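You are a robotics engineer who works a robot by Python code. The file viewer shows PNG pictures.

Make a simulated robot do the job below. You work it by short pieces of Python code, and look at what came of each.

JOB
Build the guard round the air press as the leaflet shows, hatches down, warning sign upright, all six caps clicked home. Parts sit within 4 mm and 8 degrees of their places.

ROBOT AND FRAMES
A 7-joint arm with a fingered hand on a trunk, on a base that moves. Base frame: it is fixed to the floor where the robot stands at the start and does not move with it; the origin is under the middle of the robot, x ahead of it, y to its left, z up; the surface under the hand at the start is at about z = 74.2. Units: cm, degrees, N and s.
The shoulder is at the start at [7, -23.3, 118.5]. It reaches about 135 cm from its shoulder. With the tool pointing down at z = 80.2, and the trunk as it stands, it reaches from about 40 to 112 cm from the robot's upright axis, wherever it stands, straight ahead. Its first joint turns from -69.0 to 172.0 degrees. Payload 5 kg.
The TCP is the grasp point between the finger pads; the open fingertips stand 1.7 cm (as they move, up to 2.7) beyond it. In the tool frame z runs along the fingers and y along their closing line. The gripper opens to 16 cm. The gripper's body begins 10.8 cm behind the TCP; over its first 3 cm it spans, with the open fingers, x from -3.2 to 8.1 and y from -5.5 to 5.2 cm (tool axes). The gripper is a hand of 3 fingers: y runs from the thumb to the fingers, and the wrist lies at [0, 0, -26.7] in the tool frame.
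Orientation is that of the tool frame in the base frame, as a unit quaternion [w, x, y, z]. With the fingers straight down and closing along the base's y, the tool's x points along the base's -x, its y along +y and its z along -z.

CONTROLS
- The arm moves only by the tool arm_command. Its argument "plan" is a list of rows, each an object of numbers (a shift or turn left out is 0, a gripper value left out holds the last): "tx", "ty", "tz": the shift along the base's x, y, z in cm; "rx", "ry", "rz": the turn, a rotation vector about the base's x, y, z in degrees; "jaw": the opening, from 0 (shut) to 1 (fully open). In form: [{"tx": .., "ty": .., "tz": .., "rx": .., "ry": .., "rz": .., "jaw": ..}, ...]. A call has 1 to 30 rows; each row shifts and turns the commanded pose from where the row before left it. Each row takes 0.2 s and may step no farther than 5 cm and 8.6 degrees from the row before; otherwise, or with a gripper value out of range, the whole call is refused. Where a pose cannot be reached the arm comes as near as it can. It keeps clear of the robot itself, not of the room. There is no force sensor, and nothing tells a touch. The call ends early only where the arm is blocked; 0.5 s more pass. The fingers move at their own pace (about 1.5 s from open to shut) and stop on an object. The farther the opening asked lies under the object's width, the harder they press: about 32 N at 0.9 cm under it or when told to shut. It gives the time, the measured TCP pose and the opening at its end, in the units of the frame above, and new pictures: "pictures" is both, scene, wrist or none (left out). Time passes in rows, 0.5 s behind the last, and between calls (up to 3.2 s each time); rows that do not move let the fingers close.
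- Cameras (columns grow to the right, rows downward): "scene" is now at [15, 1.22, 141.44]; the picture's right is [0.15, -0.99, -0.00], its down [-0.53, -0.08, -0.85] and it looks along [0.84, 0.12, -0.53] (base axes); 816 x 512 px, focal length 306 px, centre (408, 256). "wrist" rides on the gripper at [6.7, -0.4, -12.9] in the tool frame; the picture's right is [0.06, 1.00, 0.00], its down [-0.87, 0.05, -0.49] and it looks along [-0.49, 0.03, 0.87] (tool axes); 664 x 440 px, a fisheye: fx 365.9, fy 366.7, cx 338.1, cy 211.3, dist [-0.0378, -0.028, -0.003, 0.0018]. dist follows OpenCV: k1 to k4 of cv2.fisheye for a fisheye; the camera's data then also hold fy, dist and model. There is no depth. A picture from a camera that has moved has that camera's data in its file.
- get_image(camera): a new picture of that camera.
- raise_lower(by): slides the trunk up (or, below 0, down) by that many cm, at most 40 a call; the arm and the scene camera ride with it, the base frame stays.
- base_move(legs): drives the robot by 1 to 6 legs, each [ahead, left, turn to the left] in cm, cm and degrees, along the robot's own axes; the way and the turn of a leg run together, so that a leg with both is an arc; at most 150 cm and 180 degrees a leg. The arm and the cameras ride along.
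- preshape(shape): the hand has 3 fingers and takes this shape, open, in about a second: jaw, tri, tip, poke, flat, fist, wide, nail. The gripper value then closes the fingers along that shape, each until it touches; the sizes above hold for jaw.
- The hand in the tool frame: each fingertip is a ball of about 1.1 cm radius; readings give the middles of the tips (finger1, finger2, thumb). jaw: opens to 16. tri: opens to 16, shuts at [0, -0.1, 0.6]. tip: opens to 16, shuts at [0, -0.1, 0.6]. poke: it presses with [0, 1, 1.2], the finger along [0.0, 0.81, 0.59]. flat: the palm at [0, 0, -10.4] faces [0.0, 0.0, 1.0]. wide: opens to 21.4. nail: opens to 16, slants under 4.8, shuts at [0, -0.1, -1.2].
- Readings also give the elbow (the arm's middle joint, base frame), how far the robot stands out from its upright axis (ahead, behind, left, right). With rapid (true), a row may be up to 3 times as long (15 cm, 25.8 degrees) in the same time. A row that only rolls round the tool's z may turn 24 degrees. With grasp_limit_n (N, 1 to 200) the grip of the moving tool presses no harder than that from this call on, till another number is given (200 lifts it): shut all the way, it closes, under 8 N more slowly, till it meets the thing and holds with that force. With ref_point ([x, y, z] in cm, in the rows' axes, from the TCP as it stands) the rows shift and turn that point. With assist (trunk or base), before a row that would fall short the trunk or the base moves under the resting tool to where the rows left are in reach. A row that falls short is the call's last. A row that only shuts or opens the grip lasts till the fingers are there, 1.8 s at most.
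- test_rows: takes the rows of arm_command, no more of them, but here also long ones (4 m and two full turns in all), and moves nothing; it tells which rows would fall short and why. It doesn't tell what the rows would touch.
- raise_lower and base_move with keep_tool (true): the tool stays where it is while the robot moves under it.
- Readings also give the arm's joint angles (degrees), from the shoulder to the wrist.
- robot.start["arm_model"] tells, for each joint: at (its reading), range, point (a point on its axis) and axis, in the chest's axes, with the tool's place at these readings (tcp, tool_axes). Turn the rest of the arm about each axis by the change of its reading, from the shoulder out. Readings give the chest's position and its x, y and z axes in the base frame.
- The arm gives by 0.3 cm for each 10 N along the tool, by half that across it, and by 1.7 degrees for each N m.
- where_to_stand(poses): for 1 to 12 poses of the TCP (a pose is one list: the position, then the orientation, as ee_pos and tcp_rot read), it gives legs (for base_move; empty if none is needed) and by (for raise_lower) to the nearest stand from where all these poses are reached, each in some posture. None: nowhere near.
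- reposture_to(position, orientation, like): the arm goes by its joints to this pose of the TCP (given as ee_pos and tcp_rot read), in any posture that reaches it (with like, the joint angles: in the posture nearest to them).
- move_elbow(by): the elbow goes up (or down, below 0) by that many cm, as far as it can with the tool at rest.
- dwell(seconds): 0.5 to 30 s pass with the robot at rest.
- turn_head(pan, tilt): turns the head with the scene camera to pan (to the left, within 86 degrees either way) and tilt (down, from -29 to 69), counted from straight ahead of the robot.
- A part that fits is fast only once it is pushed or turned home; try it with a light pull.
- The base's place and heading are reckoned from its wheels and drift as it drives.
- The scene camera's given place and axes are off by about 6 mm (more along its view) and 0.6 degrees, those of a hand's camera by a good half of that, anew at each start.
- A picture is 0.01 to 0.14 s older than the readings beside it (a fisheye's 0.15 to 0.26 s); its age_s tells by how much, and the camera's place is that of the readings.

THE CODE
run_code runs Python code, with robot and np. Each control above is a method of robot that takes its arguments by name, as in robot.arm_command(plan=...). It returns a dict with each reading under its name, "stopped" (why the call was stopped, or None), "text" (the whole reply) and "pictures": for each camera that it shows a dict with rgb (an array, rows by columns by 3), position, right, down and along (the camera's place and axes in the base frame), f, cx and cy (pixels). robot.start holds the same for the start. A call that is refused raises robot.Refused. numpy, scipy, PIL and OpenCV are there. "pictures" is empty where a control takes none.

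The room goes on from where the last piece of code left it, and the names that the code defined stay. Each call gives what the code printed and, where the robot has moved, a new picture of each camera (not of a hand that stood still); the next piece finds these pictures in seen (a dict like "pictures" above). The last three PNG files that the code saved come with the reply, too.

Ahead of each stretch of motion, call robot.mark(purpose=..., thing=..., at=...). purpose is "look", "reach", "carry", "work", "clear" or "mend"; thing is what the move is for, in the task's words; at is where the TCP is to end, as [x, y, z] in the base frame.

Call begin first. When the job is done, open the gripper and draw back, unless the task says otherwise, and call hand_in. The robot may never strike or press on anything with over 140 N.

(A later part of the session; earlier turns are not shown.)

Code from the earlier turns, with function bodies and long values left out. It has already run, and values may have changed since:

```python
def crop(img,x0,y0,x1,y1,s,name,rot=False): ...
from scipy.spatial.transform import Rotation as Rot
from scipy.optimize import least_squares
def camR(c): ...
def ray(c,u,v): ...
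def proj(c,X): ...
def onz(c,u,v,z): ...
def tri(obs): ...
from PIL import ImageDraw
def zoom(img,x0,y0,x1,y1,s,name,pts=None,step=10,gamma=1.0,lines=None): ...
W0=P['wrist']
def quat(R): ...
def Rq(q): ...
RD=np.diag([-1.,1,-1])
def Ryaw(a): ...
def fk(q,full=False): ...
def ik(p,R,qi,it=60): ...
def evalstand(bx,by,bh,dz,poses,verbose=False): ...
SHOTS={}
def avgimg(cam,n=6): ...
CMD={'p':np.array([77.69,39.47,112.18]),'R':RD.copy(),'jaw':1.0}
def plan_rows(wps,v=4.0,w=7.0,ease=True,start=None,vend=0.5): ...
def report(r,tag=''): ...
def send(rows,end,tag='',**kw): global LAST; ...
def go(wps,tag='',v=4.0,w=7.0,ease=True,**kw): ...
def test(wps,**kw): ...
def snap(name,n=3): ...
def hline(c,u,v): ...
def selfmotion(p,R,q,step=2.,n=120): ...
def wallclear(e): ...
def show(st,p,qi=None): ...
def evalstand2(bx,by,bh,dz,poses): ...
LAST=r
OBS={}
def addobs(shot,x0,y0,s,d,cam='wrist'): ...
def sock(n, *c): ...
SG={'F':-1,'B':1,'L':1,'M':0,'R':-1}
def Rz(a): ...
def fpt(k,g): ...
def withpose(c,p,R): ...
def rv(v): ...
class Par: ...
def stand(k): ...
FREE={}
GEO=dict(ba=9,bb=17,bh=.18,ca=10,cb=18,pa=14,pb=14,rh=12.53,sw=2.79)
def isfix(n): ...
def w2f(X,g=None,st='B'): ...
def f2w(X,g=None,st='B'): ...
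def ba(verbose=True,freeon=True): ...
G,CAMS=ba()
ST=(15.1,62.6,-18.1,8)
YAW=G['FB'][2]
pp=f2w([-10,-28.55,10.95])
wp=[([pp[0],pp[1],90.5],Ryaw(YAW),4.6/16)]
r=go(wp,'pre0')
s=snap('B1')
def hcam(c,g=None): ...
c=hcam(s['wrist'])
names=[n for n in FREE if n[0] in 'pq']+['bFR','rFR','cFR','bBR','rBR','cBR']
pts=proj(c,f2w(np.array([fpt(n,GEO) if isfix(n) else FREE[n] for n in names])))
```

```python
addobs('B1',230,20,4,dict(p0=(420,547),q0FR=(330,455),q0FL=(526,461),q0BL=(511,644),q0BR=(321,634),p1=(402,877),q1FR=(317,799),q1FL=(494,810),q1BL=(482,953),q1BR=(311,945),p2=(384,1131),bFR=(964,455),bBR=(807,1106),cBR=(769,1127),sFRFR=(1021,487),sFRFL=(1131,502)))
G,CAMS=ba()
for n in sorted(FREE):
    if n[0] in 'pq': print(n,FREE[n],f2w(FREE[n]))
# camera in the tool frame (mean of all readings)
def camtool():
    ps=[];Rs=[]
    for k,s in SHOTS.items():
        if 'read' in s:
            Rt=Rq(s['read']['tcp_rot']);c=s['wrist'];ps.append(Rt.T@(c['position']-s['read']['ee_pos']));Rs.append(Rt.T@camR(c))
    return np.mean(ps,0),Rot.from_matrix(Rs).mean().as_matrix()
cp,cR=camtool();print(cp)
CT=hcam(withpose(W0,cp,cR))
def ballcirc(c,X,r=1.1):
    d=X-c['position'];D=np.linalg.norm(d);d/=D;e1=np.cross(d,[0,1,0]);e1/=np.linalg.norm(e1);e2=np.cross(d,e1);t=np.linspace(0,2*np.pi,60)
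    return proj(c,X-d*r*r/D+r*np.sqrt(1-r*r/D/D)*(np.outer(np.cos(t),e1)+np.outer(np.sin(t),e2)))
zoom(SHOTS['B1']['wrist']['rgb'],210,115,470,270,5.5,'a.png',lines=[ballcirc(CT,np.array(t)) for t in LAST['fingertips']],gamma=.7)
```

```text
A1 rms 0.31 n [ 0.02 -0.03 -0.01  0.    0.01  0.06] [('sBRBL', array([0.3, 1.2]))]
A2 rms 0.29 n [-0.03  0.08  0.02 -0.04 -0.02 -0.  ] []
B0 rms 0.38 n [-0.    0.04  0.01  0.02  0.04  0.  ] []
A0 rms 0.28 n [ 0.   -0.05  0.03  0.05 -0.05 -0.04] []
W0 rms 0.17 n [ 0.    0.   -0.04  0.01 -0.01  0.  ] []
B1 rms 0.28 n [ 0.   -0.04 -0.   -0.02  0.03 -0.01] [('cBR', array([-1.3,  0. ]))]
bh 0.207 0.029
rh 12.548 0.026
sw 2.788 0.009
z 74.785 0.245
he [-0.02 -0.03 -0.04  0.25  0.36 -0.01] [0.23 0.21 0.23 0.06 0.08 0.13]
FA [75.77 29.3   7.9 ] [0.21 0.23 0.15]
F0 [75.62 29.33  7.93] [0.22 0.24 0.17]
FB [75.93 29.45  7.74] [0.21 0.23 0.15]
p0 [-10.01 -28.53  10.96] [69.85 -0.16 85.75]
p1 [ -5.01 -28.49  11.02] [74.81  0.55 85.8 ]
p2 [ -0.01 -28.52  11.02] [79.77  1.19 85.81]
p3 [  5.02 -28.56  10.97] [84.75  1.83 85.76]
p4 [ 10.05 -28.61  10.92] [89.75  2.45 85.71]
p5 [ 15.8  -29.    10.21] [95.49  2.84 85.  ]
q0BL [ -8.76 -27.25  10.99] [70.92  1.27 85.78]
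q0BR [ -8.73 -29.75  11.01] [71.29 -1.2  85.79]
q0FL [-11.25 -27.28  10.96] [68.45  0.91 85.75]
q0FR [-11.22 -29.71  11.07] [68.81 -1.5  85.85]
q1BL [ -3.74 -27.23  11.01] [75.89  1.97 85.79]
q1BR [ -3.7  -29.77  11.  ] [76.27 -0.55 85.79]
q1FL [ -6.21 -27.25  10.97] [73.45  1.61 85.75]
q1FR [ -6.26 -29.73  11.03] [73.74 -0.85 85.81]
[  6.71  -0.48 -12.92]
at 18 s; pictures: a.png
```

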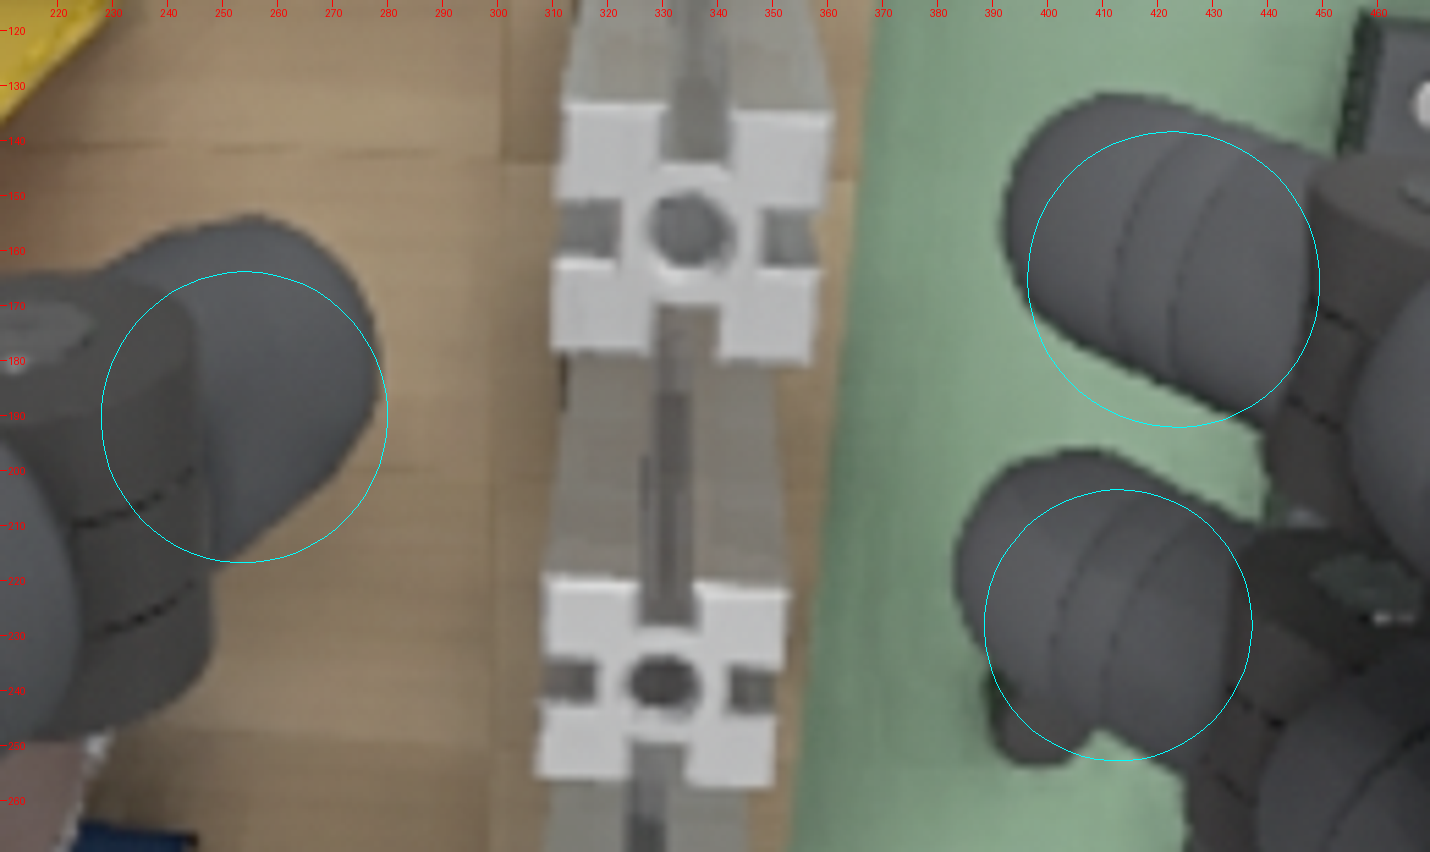

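```python
from scipy.ndimage import map_coordinates,gaussian_filter1d
def samp(img,P):
    return np.stack([map_coordinates(img[...,i].astype(float),[P[...,1],P[...,0]],order=1,mode='nearest') for i in range(3)],-1)
def edge_search(img,p,n,r=4,pol=0,minmag=4):
    t=np.arange(-r,r+.01,.25);Pp=p[:,None,:]+t[None,:,None]*n[:,None,:]
    tg=np.c_[-n[:,1],n[:,0]]
    I=(samp(img,Pp)+samp(img,Pp+tg[:,None,:])+samp(img,Pp-tg[:,None,:]))/3
    d=gaussian_filter1d(I,2.5,axis=1,order=1,mode='nearest')*4
    m=np.linalg.norm(d,axis=2)/np.sqrt(3)
    if pol is not None and np.any(np.array(pol)!=0): m=m*((d.sum(2)*np.reshape(pol,(-1,1)))>=0)
    i=m.argmax(1);ok=(i>0)&(i<len(t)-1)&(m.max(1)>minmag);i=np.clip(i,1,len(t)-2);k=np.arange(len(p))
    a,b,c=m[k,i-1],m[k,i],m[k,i+1];off=t[i]+.25*np.clip(.5*(a-c)/(a-2*b+c-1e-9),-1,1)
    return p+off[:,None]*n,ok,b
def tipfit(shots,d0=np.array([.12,.37,0.]),rad=1.07):
    d=d0.copy()
    for it,rr in enumerate([7,4,3]):
        E=[]
        for k in shots:
            s=SHOTS[k];c=withpose(CT,CT['position']+camR(CT)@d,camR(CT))
            for j,t in enumerate(s['read']['fingertips']):
                t=np.array(t);C=ballcirc(c,t,rad);c0=proj(c,t)[0];n=C-c0;n/=np.linalg.norm(n,axis=1)[:,None]
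                dr=np.array([-.9,-.45]) if j<2 else np.array([.75,-.65])
                sel=n@dr>.35
                q,ok,m=edge_search(s['wrist']['rgb'],C[sel],n[sel],rr,1,6)
                E.append((k,j,t,np.array([ray(CT,*x) for x in q[ok]]),q[ok]))
        E=[e for e in E if len(e[3])>3]
        def f(x):
            cp_=CT['position']+camR(CT)@x[:3]
            return np.concatenate([(np.linalg.norm(np.cross(e[3],e[2]-cp_),axis=1)-x[3]) for e in E])
        r=least_squares(f,np.r_[d,rad],loss='soft_l1',f_scale=.03);d=r.x[:3];rad=r.x[3];print(r.x,np.std(r.fun))
    i=0
    for e in E: print(e[0],e[1],e[2],len(e[3]),r.fun[i:i+len(e[3])].mean().round(3));i+=len(e[3])
    return d,rad
d,rad=tipfit(['W0','A0','A1','B0','B1'])
c=withpose(CT,CT['position']+camR(CT)@d,camR(CT));print(c['position'])
zoom(SHOTS['B1']['wrist']['rgb'],210,115,470,270,4,'a.png',lines=[ballcirc(c,np.array(t),rad) for t in LAST['fingertips']],gamma=.7)
zoom(SHOTS['A1']['wrist']['rgb'],80,125,600,280,3,'b.png',lines=[ballcirc(c,np.array(t),rad) for t in SHOTS['A1']['read']['fingertips']],gamma=.7)
```

```text
[ 0.09  0.37 -0.2   1.14] 0.06926533520602211
[ 0.08  0.37 -0.2   1.14] 0.06313579325869634
[ 0.08  0.37 -0.21  1.15] 0.056197782461441394
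W0 0 [1.51 8.99 0.7 ] 22 -0.025
W0 1 [-1.51  8.92  0.77] 23 -0.092
W0 2 [ 0.04 -9.2   0.46] 15 0.04
A0 0 [1.5  8.97 0.63] 22 -0.008
A0 1 [-1.51  9.01  0.66] 23 0.005
A0 2 [ 0.04 -9.2   0.46] 22 0.057
A1 0 [1.5  8.97 0.63] 22 -0.016
A1 1 [-1.51  9.01  0.66] 23 -0.001
A1 2 [ 0.04 -9.2   0.46] 23 0.043
B0 0 [1.48 6.1  0.66] 23 -0.051
B0 1 [-1.49  6.23  0.75] 22 0.002
B0 2 [ 0.01 -6.2   0.6 ] 9 -0.05
B1 0 [1.52 3.39 0.66] 23 0.009
B1 1 [-1.53  3.46  0.72] 23 0.047
B1 2 [ 0.02 -3.51  0.53] 23 -0.014
[  6.53  -0.41 -13.31]
at 18 s; pictures: a.png, b.png
```

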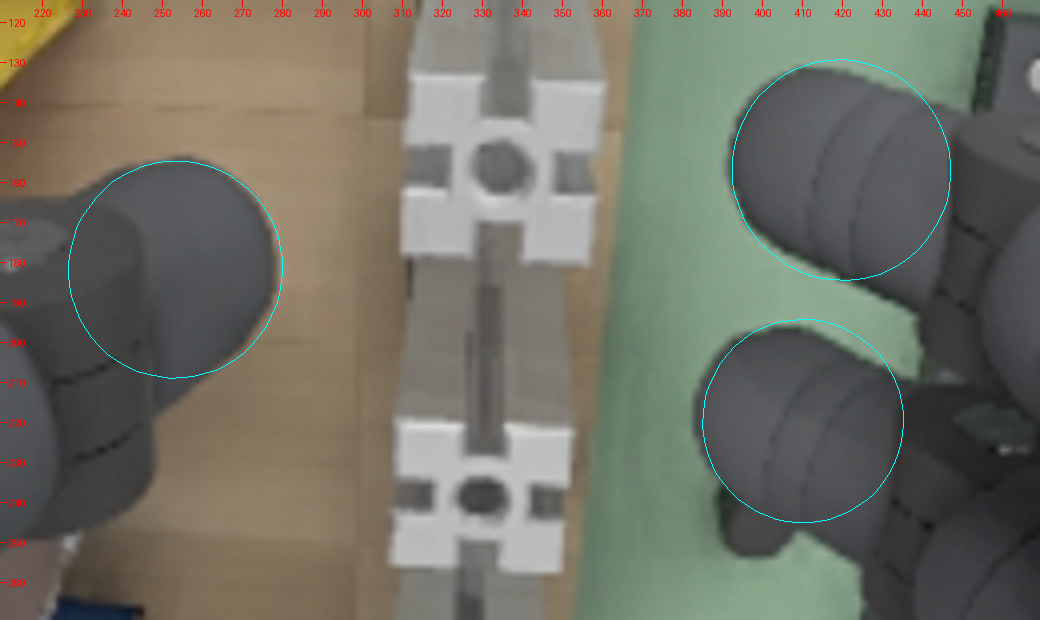

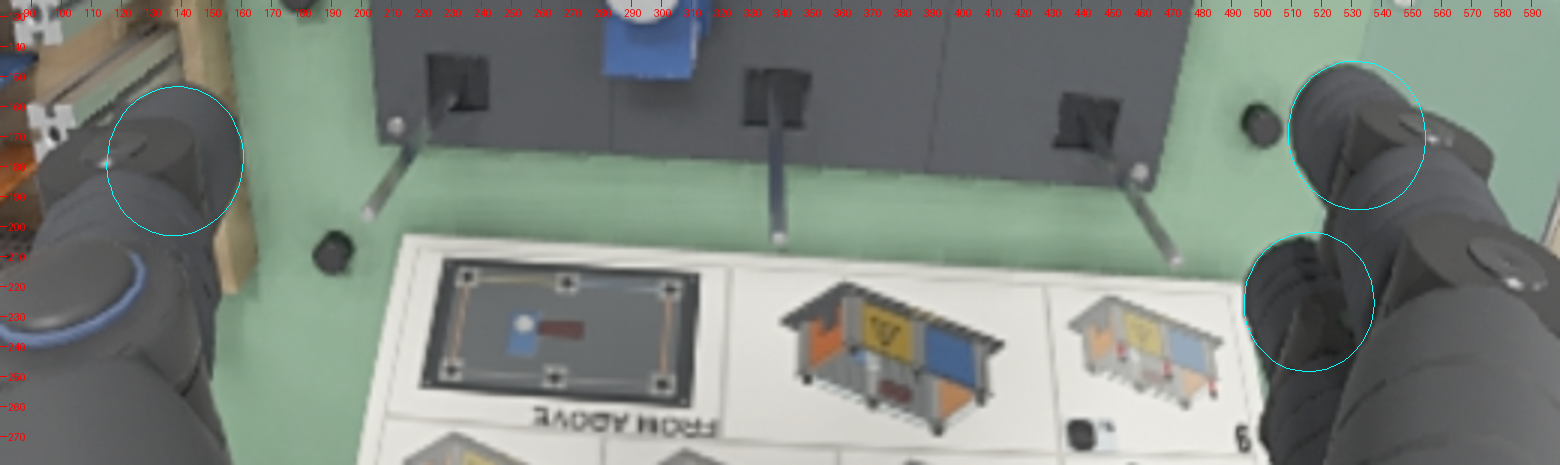

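```python
HE0=np.r_[G['he'][:3]+d,G['he'][3:]];print(HE0)
def ba(verbose=True):
    pr=Par()
    for k in ('bh','rh','sw'): pr.add(k,GEO[k],.3)
    pr.add('z',75.2,1.);pr.add('he',HE0,[.07,.07,.1,.3,.3,.3])
    keys=[k for k in OBS if k[1]=='wrist']
    for st in set(stand(k[0]) for k in keys): pr.add('F'+st,[75.9,29.3,7.8])
    for k in keys: pr.add('n'+k[0],np.zeros(6),[.07,.07,.07,.08,.08,.08])
    cnt={}
    for k in keys:
        for n in OBS[k]:
            if not isfix(n): cnt.setdefault(n,[]).append(k)
    fr=[n for n in cnt if len(cnt[n])>1]
    for n in fr:
        if n not in FREE: FREE[n]=w2f(tri([(hcam(SHOTS[k[0]]['wrist']),*OBS[k][n]) for k in cnt[n]])[0])
        pr.add('X'+n,FREE[n])
    def cam(k,g):
        c=SHOTS[k]['wrist'];R=camR(c);n=g['n'+k]
        return withpose(c,c['position']+R@g['he'][:3]+n[:3],rv(n[3:])@R@rv(g['he'][3:]))
    def f(g,det=False):
        out=[];gg={**GEO,**g}
        for k in keys:
            o={n:v for n,v in OBS[k].items() if isfix(n) or n in fr}
            X=f2w(np.array([fpt(n,gg) if isfix(n) else g['X'+n] for n in o]),g,stand(k[0]))
            e=proj(cam(k[0],g),X)-np.array(list(o.values()));out.append(e.ravel()/.35)
            if det: print(k[0],'rms',e.std().round(2),'n',g['n'+k[0]],[(n,x.round(1)) for n,x in zip(o,e) if np.abs(x).max()>1.1])
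        return np.concatenate(out)
    g,sd=pr.solve(f);f(g,verbose)
    for n in fr: FREE[n]=g['X'+n]
    for k in g:
        if k[0] not in 'nX': print(k,np.round(g[k],3),np.round(sd[k],3))
    return g,{k[0]:cam(k[0],g) for k in keys}
G,CAMS=ba(False)
CT=hcam(withpose(W0,cp,cR));print(CT['position'])
def toolpose(c):
    R=camR(c)@camR(CT).T;return c['position']-R@CT['position'],R
tp,tR=toolpose(CAMS['B1']);print('tool by vision',tp,np.degrees(Rot.from_matrix(tR@CMD['R'].T).as_rotvec()),'cmd',CMD['p'],'read',LAST['ee_pos'])
print('post0',f2w(FREE['p0']))
```

```text
[ 0.06  0.34 -0.25  0.25  0.36 -0.01]
bh 0.207 0.029
rh 12.552 0.026
sw 2.788 0.009
z 75.148 0.1
he [ 0.06  0.33 -0.26  0.26  0.37 -0.01] [0.07 0.07 0.1  0.06 0.08 0.12]
FA [75.96 29.4   7.9 ] [0.09 0.09 0.14]
F0 [75.82 29.42  7.93] [0.12 0.12 0.16]
FB [76.13 29.54  7.74] [0.1  0.09 0.13]
[  6.55  -0.42 -13.31]
tool by vision [69.99  0.   90.34] [-0.05 -0.18 -0.01] cmd [70.03 -0.25 90.5 ] read [69.92, -0.15, 90.39]
post0 [70.04 -0.07 86.12]
at 18 s; pictures: none, as the robot has not moved
```

```python
def grip(j,tag='',**kw):
    return send([dict(jaw=j)],dict(jaw=j),tag,**kw)
r=go([(CMD['p']+[.06,-.04,-6.6],None,None)],'down0',v=3)
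r=grip(0,'grip0');print(r['fingertips'])
s=snap('B2')
zoom(s['wrist']['rgb'],220,60,470,300,5,'a.png',gamma=.8)
```

```text
down0 t 19.4 cmd [70.09 -0.29 83.9 ] meas-cmd [ 0.11 -0.09 -0.06] rot [-0.11 -0.12 -0.08] open 4.48 stopped None trunk 28.5
grip0 t 21.1 cmd [70.09 -0.29 83.9 ] meas-cmd [ 0.09 -0.05 -0.07] rot [ 0.01 -0.11 -0.08] open 1.7 stopped None trunk 28.5
[[1.53, 1.65, 0.56], [-1.5, 1.74, 0.44], [0.03, -1.86, 0.48]]
at 21 s; pictures: scene, wrist, a.png
```

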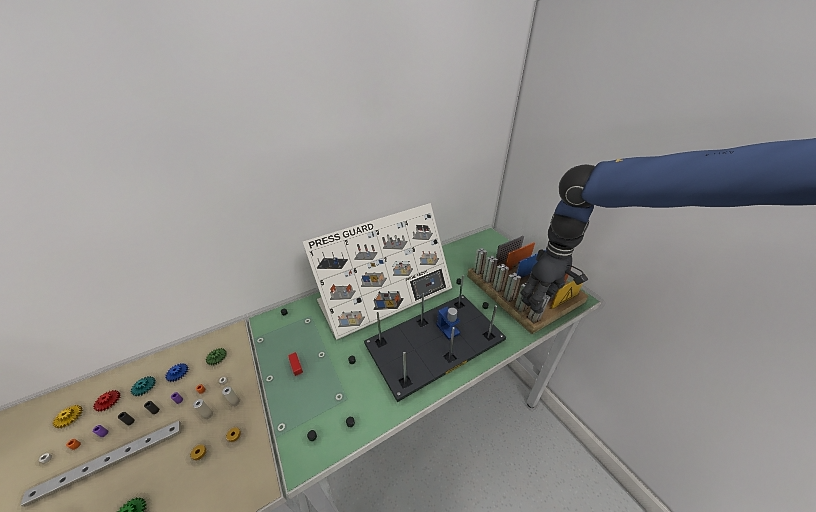

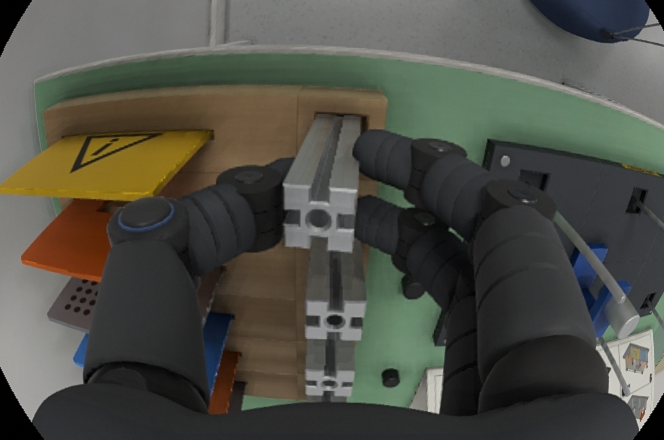

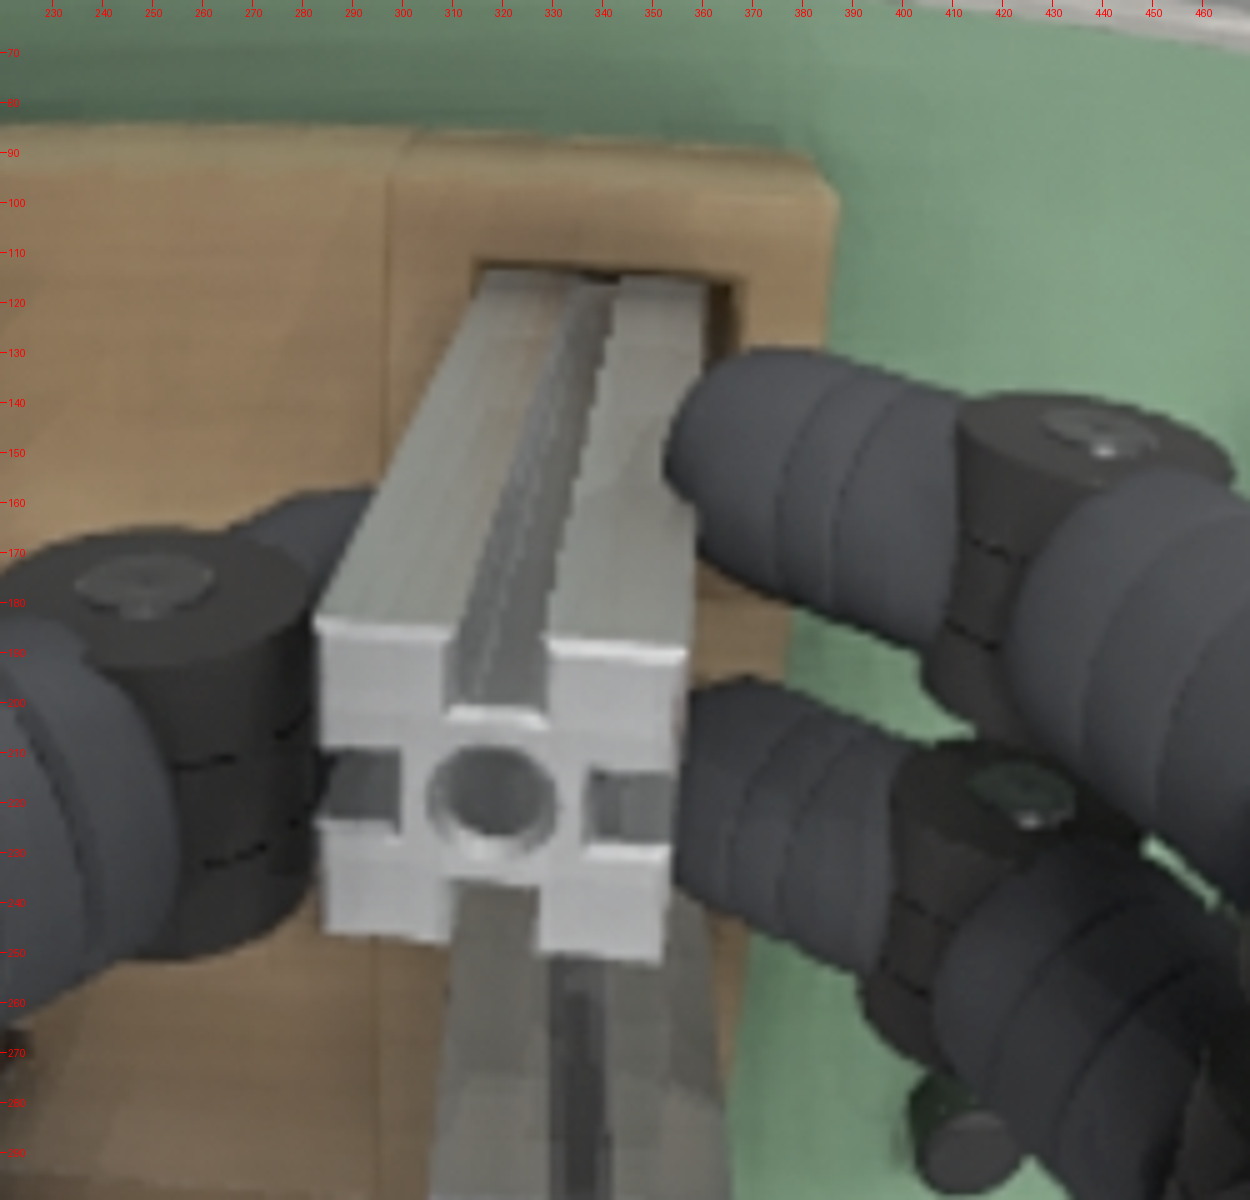

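```python
PW=1.245;PL=12.0
def zp(x0,y0,s,pts): return [(x0+X/s-.5,y0+Y/s-.5) for X,Y in pts]
def post_pts(x,loc):
    return np.array(loc)@rv(x[3:6]).T+x[:3]
# post frame: origin at top centre, axes as the tool's (z down the post)
obs=zp(220,60,5,[(315,618),(688,650),(662,963),(325,933),(493,800)])
loc=[[PW,-PW,0],[PW,PW,0],[-PW,PW,0],[-PW,-PW,0],[0,0,0]]
eo=zp(220,60,5,[(484,272),(704,285)])
def f(x):
    r=list((proj(CT,post_pts(x,loc))-obs).ravel())
    r+=list((proj(CT,post_pts(x,[[PW,-PW,x[6]],[PW,PW,x[7]]]))-eo).ravel())
    return r
rr=least_squares(f,[0,0,-2.3,0,0,0,10,10]);print(rr.x,rr.fun)
print('at ball height',post_pts(rr.x,[[0,0,2.8]]))
zoom(s['wrist']['rgb'],200,90,470,290,5,'a.png',lines=[ballcirc(CT,np.array(t),1.1) for t in LAST['fingertips']],gamma=.6)
zoom(s['scene']['rgb'],500,240,600,340,8,'b.png',gamma=.7)
```

```text
[ 0.16 -0.62 -2.49 -4.07  0.18 -0.59  9.52  9.62] [-0.24  0.73  0.4  -0.08  0.05 -0.34 -0.7  -0.21  0.36 -0.21  0.23  0.12 -0.1  -0.  ]
at ball height [[ 0.17 -0.42  0.31]]
at 21 s; pictures: a.png, b.png
```

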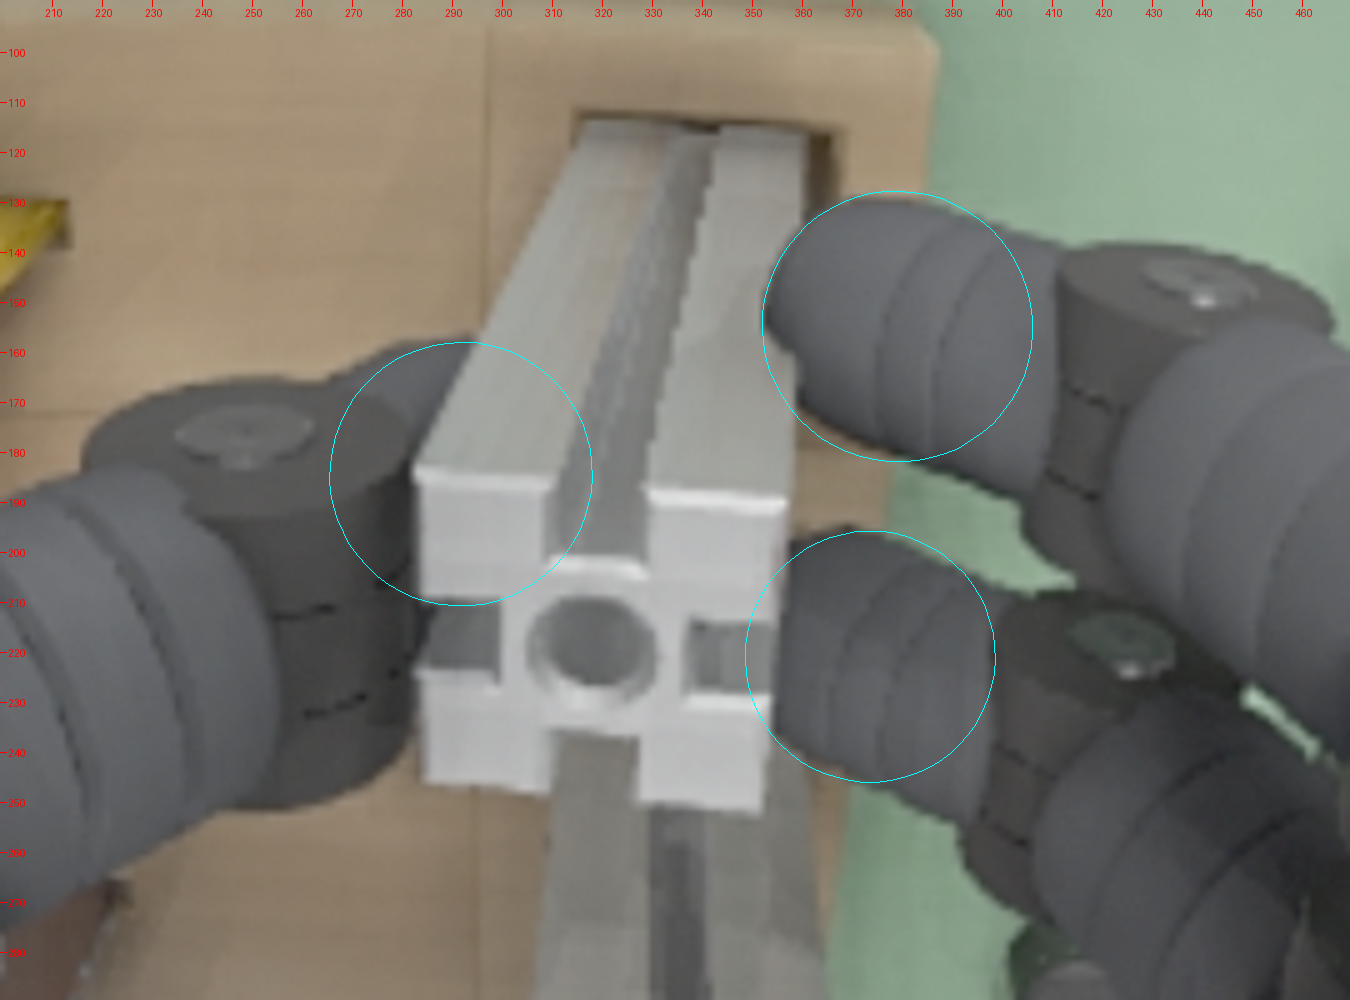

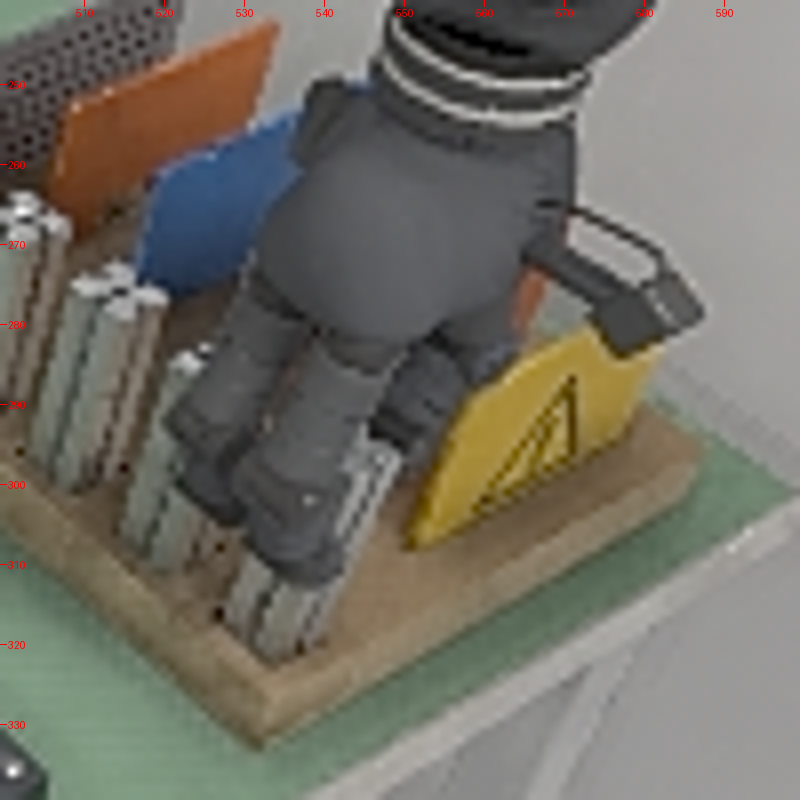

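```python
robot.mark(purpose='carry',thing='first post to the back left rod',at=[81.1,44.4,84.2])
r=grip(0,'ease',grasp_limit_n=14);print(r['fingertips'])
s=snap('B3')
zoom(s['wrist']['rgb'],250,90,420,270,6,'a.png',gamma=.8)
```

```text
ease t 21.8 cmd [70.09 -0.29 83.9 ] meas-cmd [ 0.1  -0.04 -0.06] rot [-0.11 -0.12 -0.08] open 1.59 stopped None trunk 28.5
[[1.53, 1.65, 0.56], [-1.54, 1.7, 0.62], [0.01, -1.89, 0.43]]
at 22 s; pictures: scene, wrist, a.png
```

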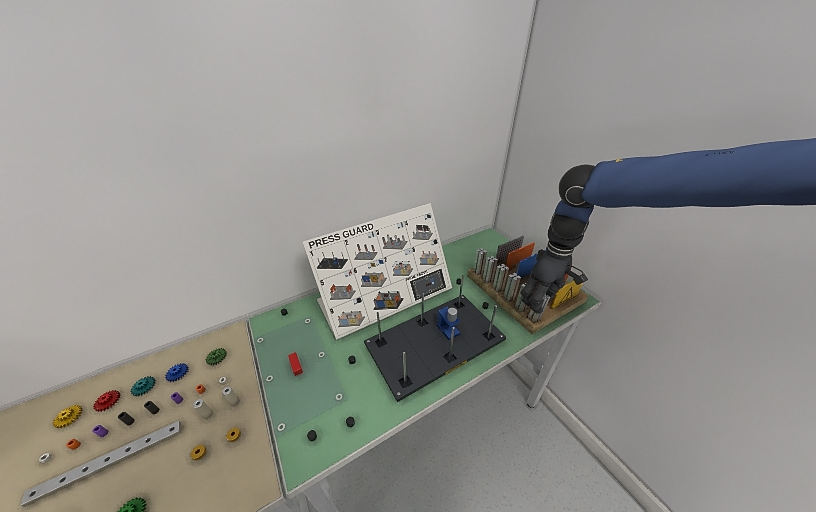

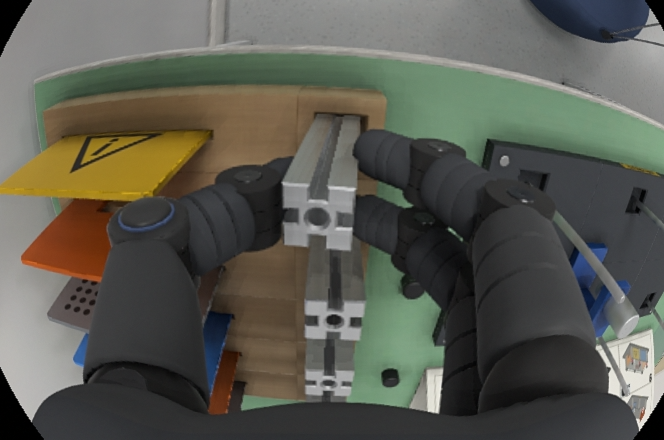

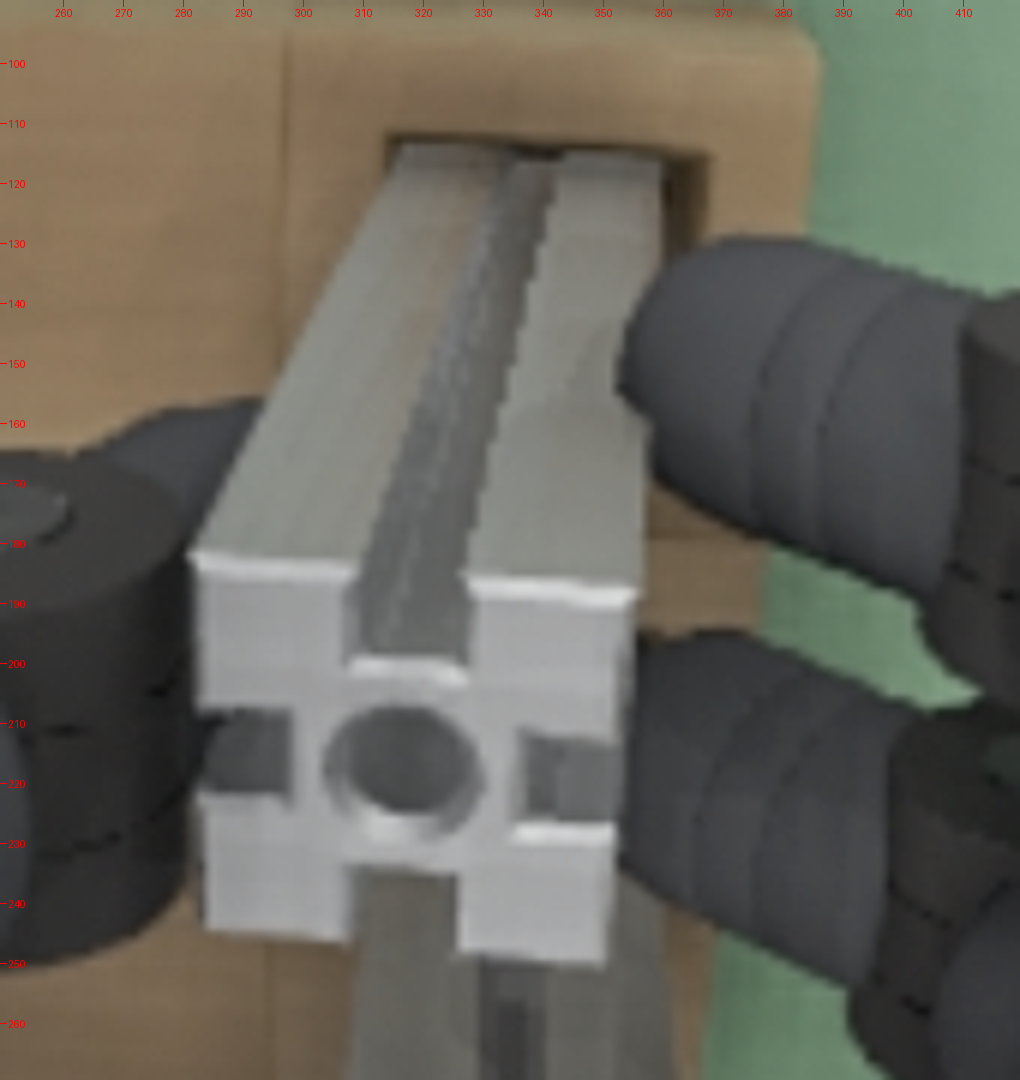

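```python
EA=Rz(YAW)[:,0];EB=Rz(YAW)[:,1];EZ=np.array([0,0,1.])
p=CMD['p']+.45*EB+.15*EA
rows1,e1=plan_rows([(p,None,None)],v=.25,ease=False)
rows2,e2=plan_rows([(p+4*EZ,None,None),(p+15.5*EZ+7*EB+3*EA,None,None)],v=3,start=e1)
r=send(rows1+rows2,e2,'lift0',grasp_limit_n=20);print(r['fingertips'])
s=snap('B4')
zoom(s['wrist']['rgb'],250,70,420,270,5.5,'a.png',gamma=.8)
zoom(s['scene']['rgb'],470,200,570,320,8,'b.png',gamma=.7)
```

```text
lift0 t 24.1 cmd [72.2   7.52 99.4 ] meas-cmd [-0.07  0.08  0.02] rot [-0.23 -0.02 -0.08] open 1.23 stopped None trunk 28.5
[[1.53, 1.65, 0.56], [-1.48, 0.73, 0.32], [0.03, -1.45, 0.33]]
at 24 s; pictures: scene, wrist, a.png, b.png
```

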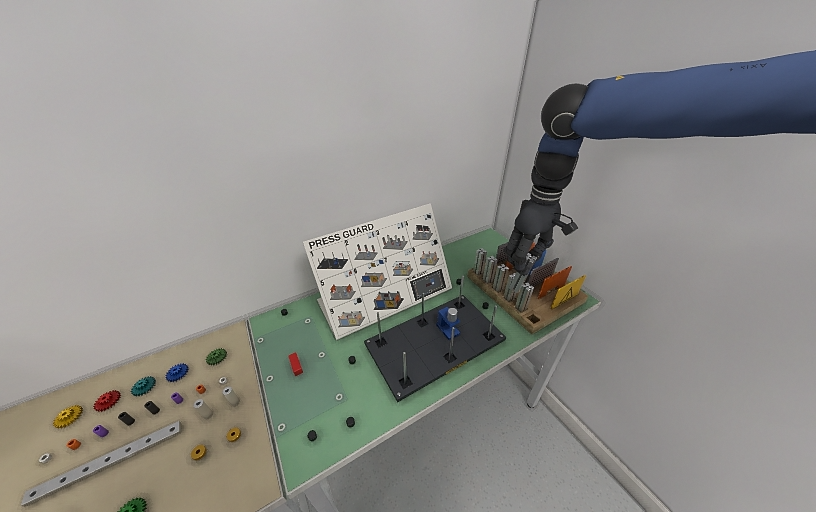

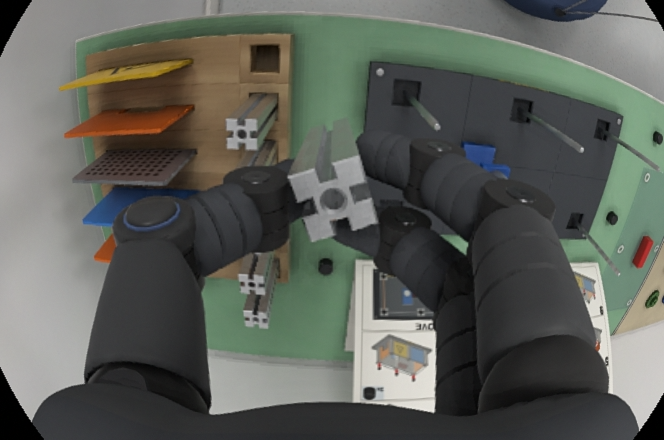

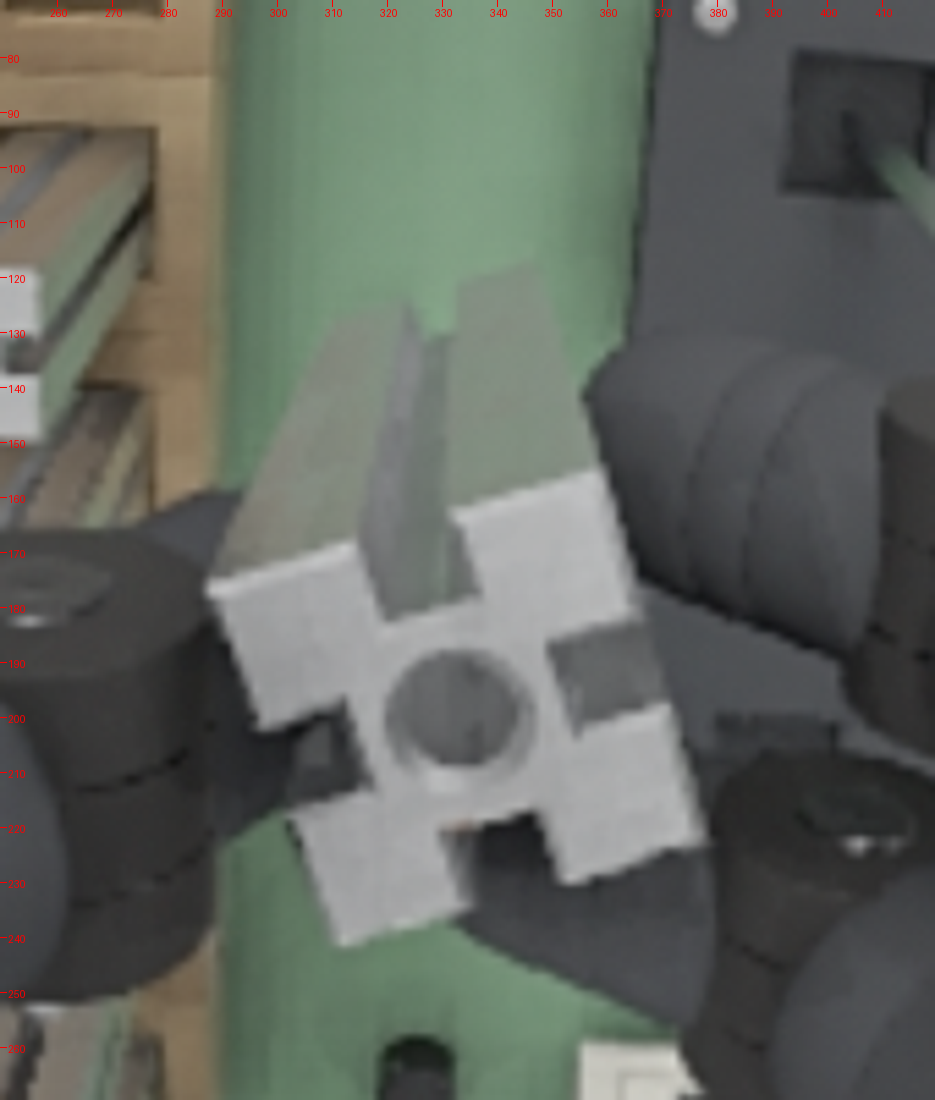

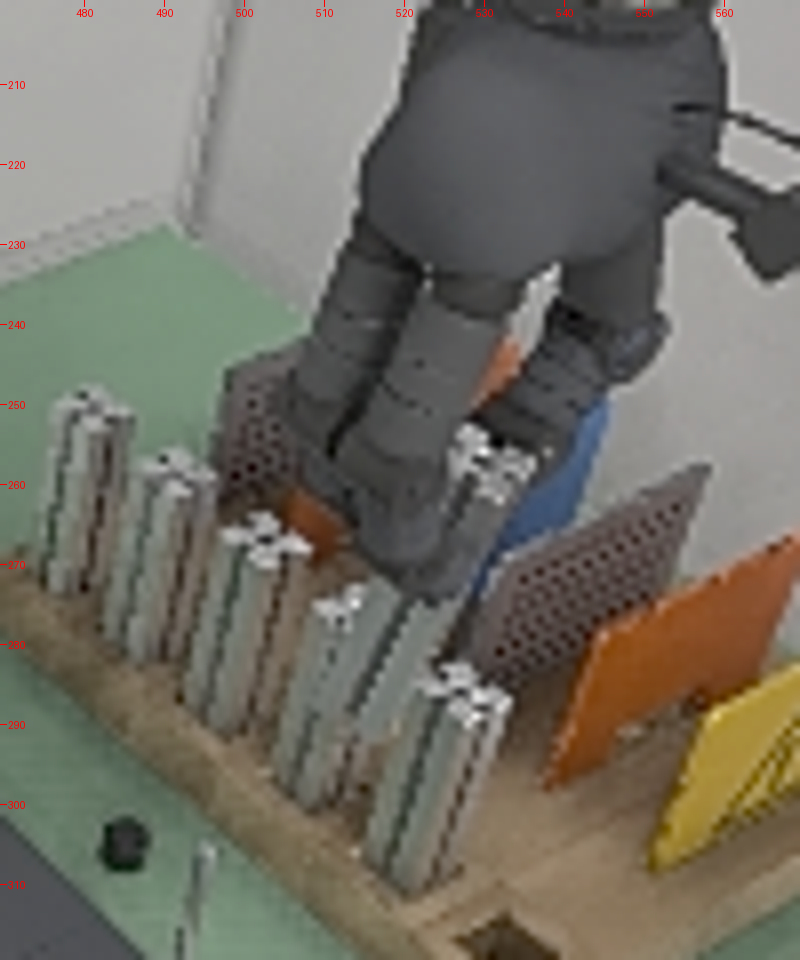

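```python
obs=zp(250,70,5.5,[(205,583),(600,465),(710,841),(339,950),(460,722)])
eo=zp(250,70,5.5,[(337,315),(537,259)])
def f(x):
    r=list((proj(CT,post_pts(x,loc))-obs).ravel())
    r+=list((proj(CT,post_pts(x,[[PW,-PW,x[6]],[PW,PW,x[6]]]))-eo).ravel())
    return r
rr=least_squares(f,[0,0,-2.3,0,0,-20,12]);print(rr.x,rr.fun)
Rp=rv(rr.x[3:6]);print('axis',Rp[:,2])
for t in LAST['fingertips']: print((np.array(t)-rr.x[:3])@Rp)
print('first grip:')
x=np.array([0.16,-0.62,-2.49,-4.07,0.18,-0.59])
for t in SHOTS['B2']['read']['fingertips']: print((np.array(t)-x[:3])@rv(x[3:]))
print(np.abs(seen['wrist']['rgb'].astype(float)-s['wrist']['rgb'])[150:250,280:380].mean())
```

```text
[  0.91  -0.14  -2.42   1.09  -8.63 -20.61  12.56] [-0.26  0.87  0.34  0.25  0.19  0.07 -0.79 -0.31  0.47 -0.94  0.22  0.45 -0.17 -0.39]
axis [-0.15  0.01  0.99]
[0.37 2.03 2.86]
[-2.12  0.11  3.07]
[ 0.04 -1.41  2.84]
first grip:
[1.34 2.06 3.21]
[-1.69  2.13  3.08]
[-0.13 -1.45  2.87]
3.0227666666666666
at 24 s; pictures: none, as the robot has not moved
```

```python
def rect_edges(c,h,z): 
    P4=[np.array([c[0]+sx*h[0],c[1]+sy*h[1],z]) for sx,sy in [(-1,-1),(1,-1),(1,1),(-1,1)]]
    return [(P4[i],P4[(i+1)%4]) for i in range(4)]
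SLW=.3;SLD=.55
def post_outline():
    q=[(PW,-PW),(PW,-SLW),(PW-SLD,-SLW),(PW-SLD,SLW),(PW,SLW)];o=[]
    for k in range(4):
        for x,y in q:
            for i in range(k): x,y=-y,x
            o.append((x,y))
    return o
def post_model(z0,z1,ends=(0,1),vert=True):
    o=post_outline();E=[]
    for i,(x,y) in enumerate(o):
        x2,y2=o[(i+1)%len(o)]
        for e in ends: z=(z0,z1)[e];E.append((np.array([x,y,z]),np.array([x2,y2,z])))
        if vert and abs(x)==PW and abs(y)==PW: E.append((np.array([x,y,z0]),np.array([x,y,z1])))
    h=(PW-SLW)/2;B=[(np.array([sx*(PW-h),sy*(PW-h),(z0+z1)/2]),np.array([h,h,abs(z1-z0)/2])) for sx in(-1,1) for sy in(-1,1)]
    B.append((np.array([0,0,(z0+z1)/2]),np.array([PW-SLD,PW-SLD,abs(z1-z0)/2])))
    return E,B
def occluded(cpos,X,B,eps=.02,grow=0):
    occ=np.zeros(len(X),bool);D=X-cpos
    for c,h in B:
        hh=h-eps+grow
        with np.errstate(divide='ignore',invalid='ignore'):
            t1=(c-hh-cpos)/D;t2=(c+hh-cpos)/D
        tn=np.minimum(t1,t2).max(1);tf=np.maximum(t1,t2).min(1)
        occ|=(tn<tf)&(tn<1)&(tf>0)
    return occ
def sample_edges(E,ds,margin=.12):
    X=[];T=[]
    for a,b in E:
        L=np.linalg.norm(b-a);n=max(1,int(round((L-2*margin)/ds)));f=(margin+(np.arange(n)+.5)/n*(L-2*margin))/L
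        X.append(a+np.outer(f,b-a));T.append(np.tile((b-a)/L,(n,1)))
    return np.vstack(X),np.vstack(T)
def inmask(mask,uv):
    u=np.round(uv[:,0]).astype(int);v=np.round(uv[:,1]).astype(int);H,W=mask.shape
    ins=(u>4)&(u<W-5)&(v>4)&(v<H-5);o=np.ones(len(uv),bool);o[ins]=mask[v[ins],u[ins]]>0;return o
def fit_edges(img,cam,X,T,B,p0,R0,prior,mask=None,radii=(4,2.5,2),minmag=4,pts=None,occ2=None,sig=1.0,extra=None):
    """object pose (p,R) in cam's frame of reference; prior = 6 sds about (p0,R0); pts=[(Xobj,(u,v))]"""
    x=np.zeros(6);prior=np.array(prior,float)
    pose=lambda x:(p0+x[:3],rv(x[3:])@R0)
    for rad in radii:
        p,R=pose(x);Xw=X@R.T+p;uv=proj(cam,Xw);t=proj(cam,Xw+.02*T@R.T)-uv;ln=np.linalg.norm(t,axis=1);t/=ln[:,None];n=np.c_[-t[:,1],t[:,0]]
        vis=~occluded((cam['position']-p)@R,X,B)
        if occ2: vis&=~occluded((cam['position']-p)@R,X,occ2,0)
        vis&=~inmask(mask if mask is not None else np.zeros(img.shape[:2]),uv)
        q,ok,m=edge_search(img,uv[vis],n[vis],rad,0,minmag)
        Xs=X[vis][ok];ns=n[vis][ok];qs=q[ok]
        def F(x):
            p,R=pose(x);r=((proj(cam,Xs@R.T+p)-qs)*ns).sum(1)/sig
            r=r/np.sqrt(np.sqrt(1+(r*sig/.5)**2))
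            out=[r,x/prior]
            if pts: out.append((proj(cam,np.array([a for a,b in pts])@R.T+p)-np.array([b for a,b in pts])).ravel()/.4)
            if extra: out.append(extra(p,R))
            return np.concatenate(out)
        s_=least_squares(F,x,method='lm');x=s_.x
    p,R=pose(x);res=((proj(cam,Xs@R.T+p)-qs)*ns).sum(1)
    C=np.linalg.inv(s_.jac.T@s_.jac)
    return dict(p=p,R=R,x=x,sd=np.sqrt(np.diag(C)),C=C,n=len(res),med=np.median(np.abs(res)),uv=proj(cam,(X[vis])@R.T+p),q=qs,res=res)
def dots(im,x0,y0,s,uv,col,r=1):
    d=ImageDraw.Draw(im)
    for u,v in uv:
        X=(u-x0+.5)*s;Y=(v-y0+.5)*s;d.ellipse([X-r,Y-r,X+r,Y+r],fill=col)
def fit_post(img,p0,R0,L=12.0,radii=(4,2.5,2),pts=None):
    E,B=post_model(0,L)
    X1,T1=sample_edges([e for e in E if e[0][2]==e[1][2]],.15,.1);X2,T2=sample_edges([e for e in E if e[0][2]!=e[1][2]],.5)
    k=(X2[:,2]<1.6)|(X2[:,2]>5)
    return fit_edges(img,CT,np.vstack([X1,X2[k]]),np.vstack([T1,T2[k]]),B,p0,R0,[1,1,1,10,10,10],radii=radii,minmag=3,pts=pts)
fp=fit_post(s['wrist']['rgb'],rr.x[:3],Rp)
print(fp['p'],np.degrees(Rot.from_matrix(fp['R']).as_rotvec()),fp['sd'],fp['n'],fp['med'],'bottom',fp['p']+12*fp['R'][:,2])
im=zoom(s['wrist']['rgb'],270,100,400,255,6,None,gamma=.8);dots(im,270,100,6,fp['uv'],(255,0,255));im.save('a.png')
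HP=fp
def tool_for(hp,Pw,Rw,off):
    """tool pose that puts the point off (part frame) at Pw with the part's frame Rw"""
    R=Rw@hp['R'].T;return Pw-R@(hp['p']+hp['R']@np.array(off,float)),R
ROD={k:np.array([SG[k[0]]*7.,SG[k[1]]*14.,0]) for k in ['BL','BM','BR','FL','FM','FR']}
tp_,tR_=tool_for(HP,f2w(ROD['BL']+[0,0,14.3]),Ryaw(YAW),[0,0,12]);print(tp_,np.degrees(Rot.from_matrix(tR_@RD.T).as_rotvec()))
test([(tp_,tR_,None),(tp_-15.3*EZ,None,None)])
```

```text
[ 0.88 -0.13 -2.34] [  1.03  -8.33 -20.35] [0.03 0.01 0.06 0.11 0.14 0.31] 122 0.29794087162147304 bottom [-0.86 -0.04  9.53]
[81.72 44.35 99.  ] [  0.47   8.35 -12.61]
15 every row is in reach
fingertips at the last pose, as now bent (base frame): [[80.5, 46.5, 83.3], [83.2, 44.8, 83.2], [81.3, 43.0, 83.4]]
at 24 s; pictures: scene, wrist, a.png
```

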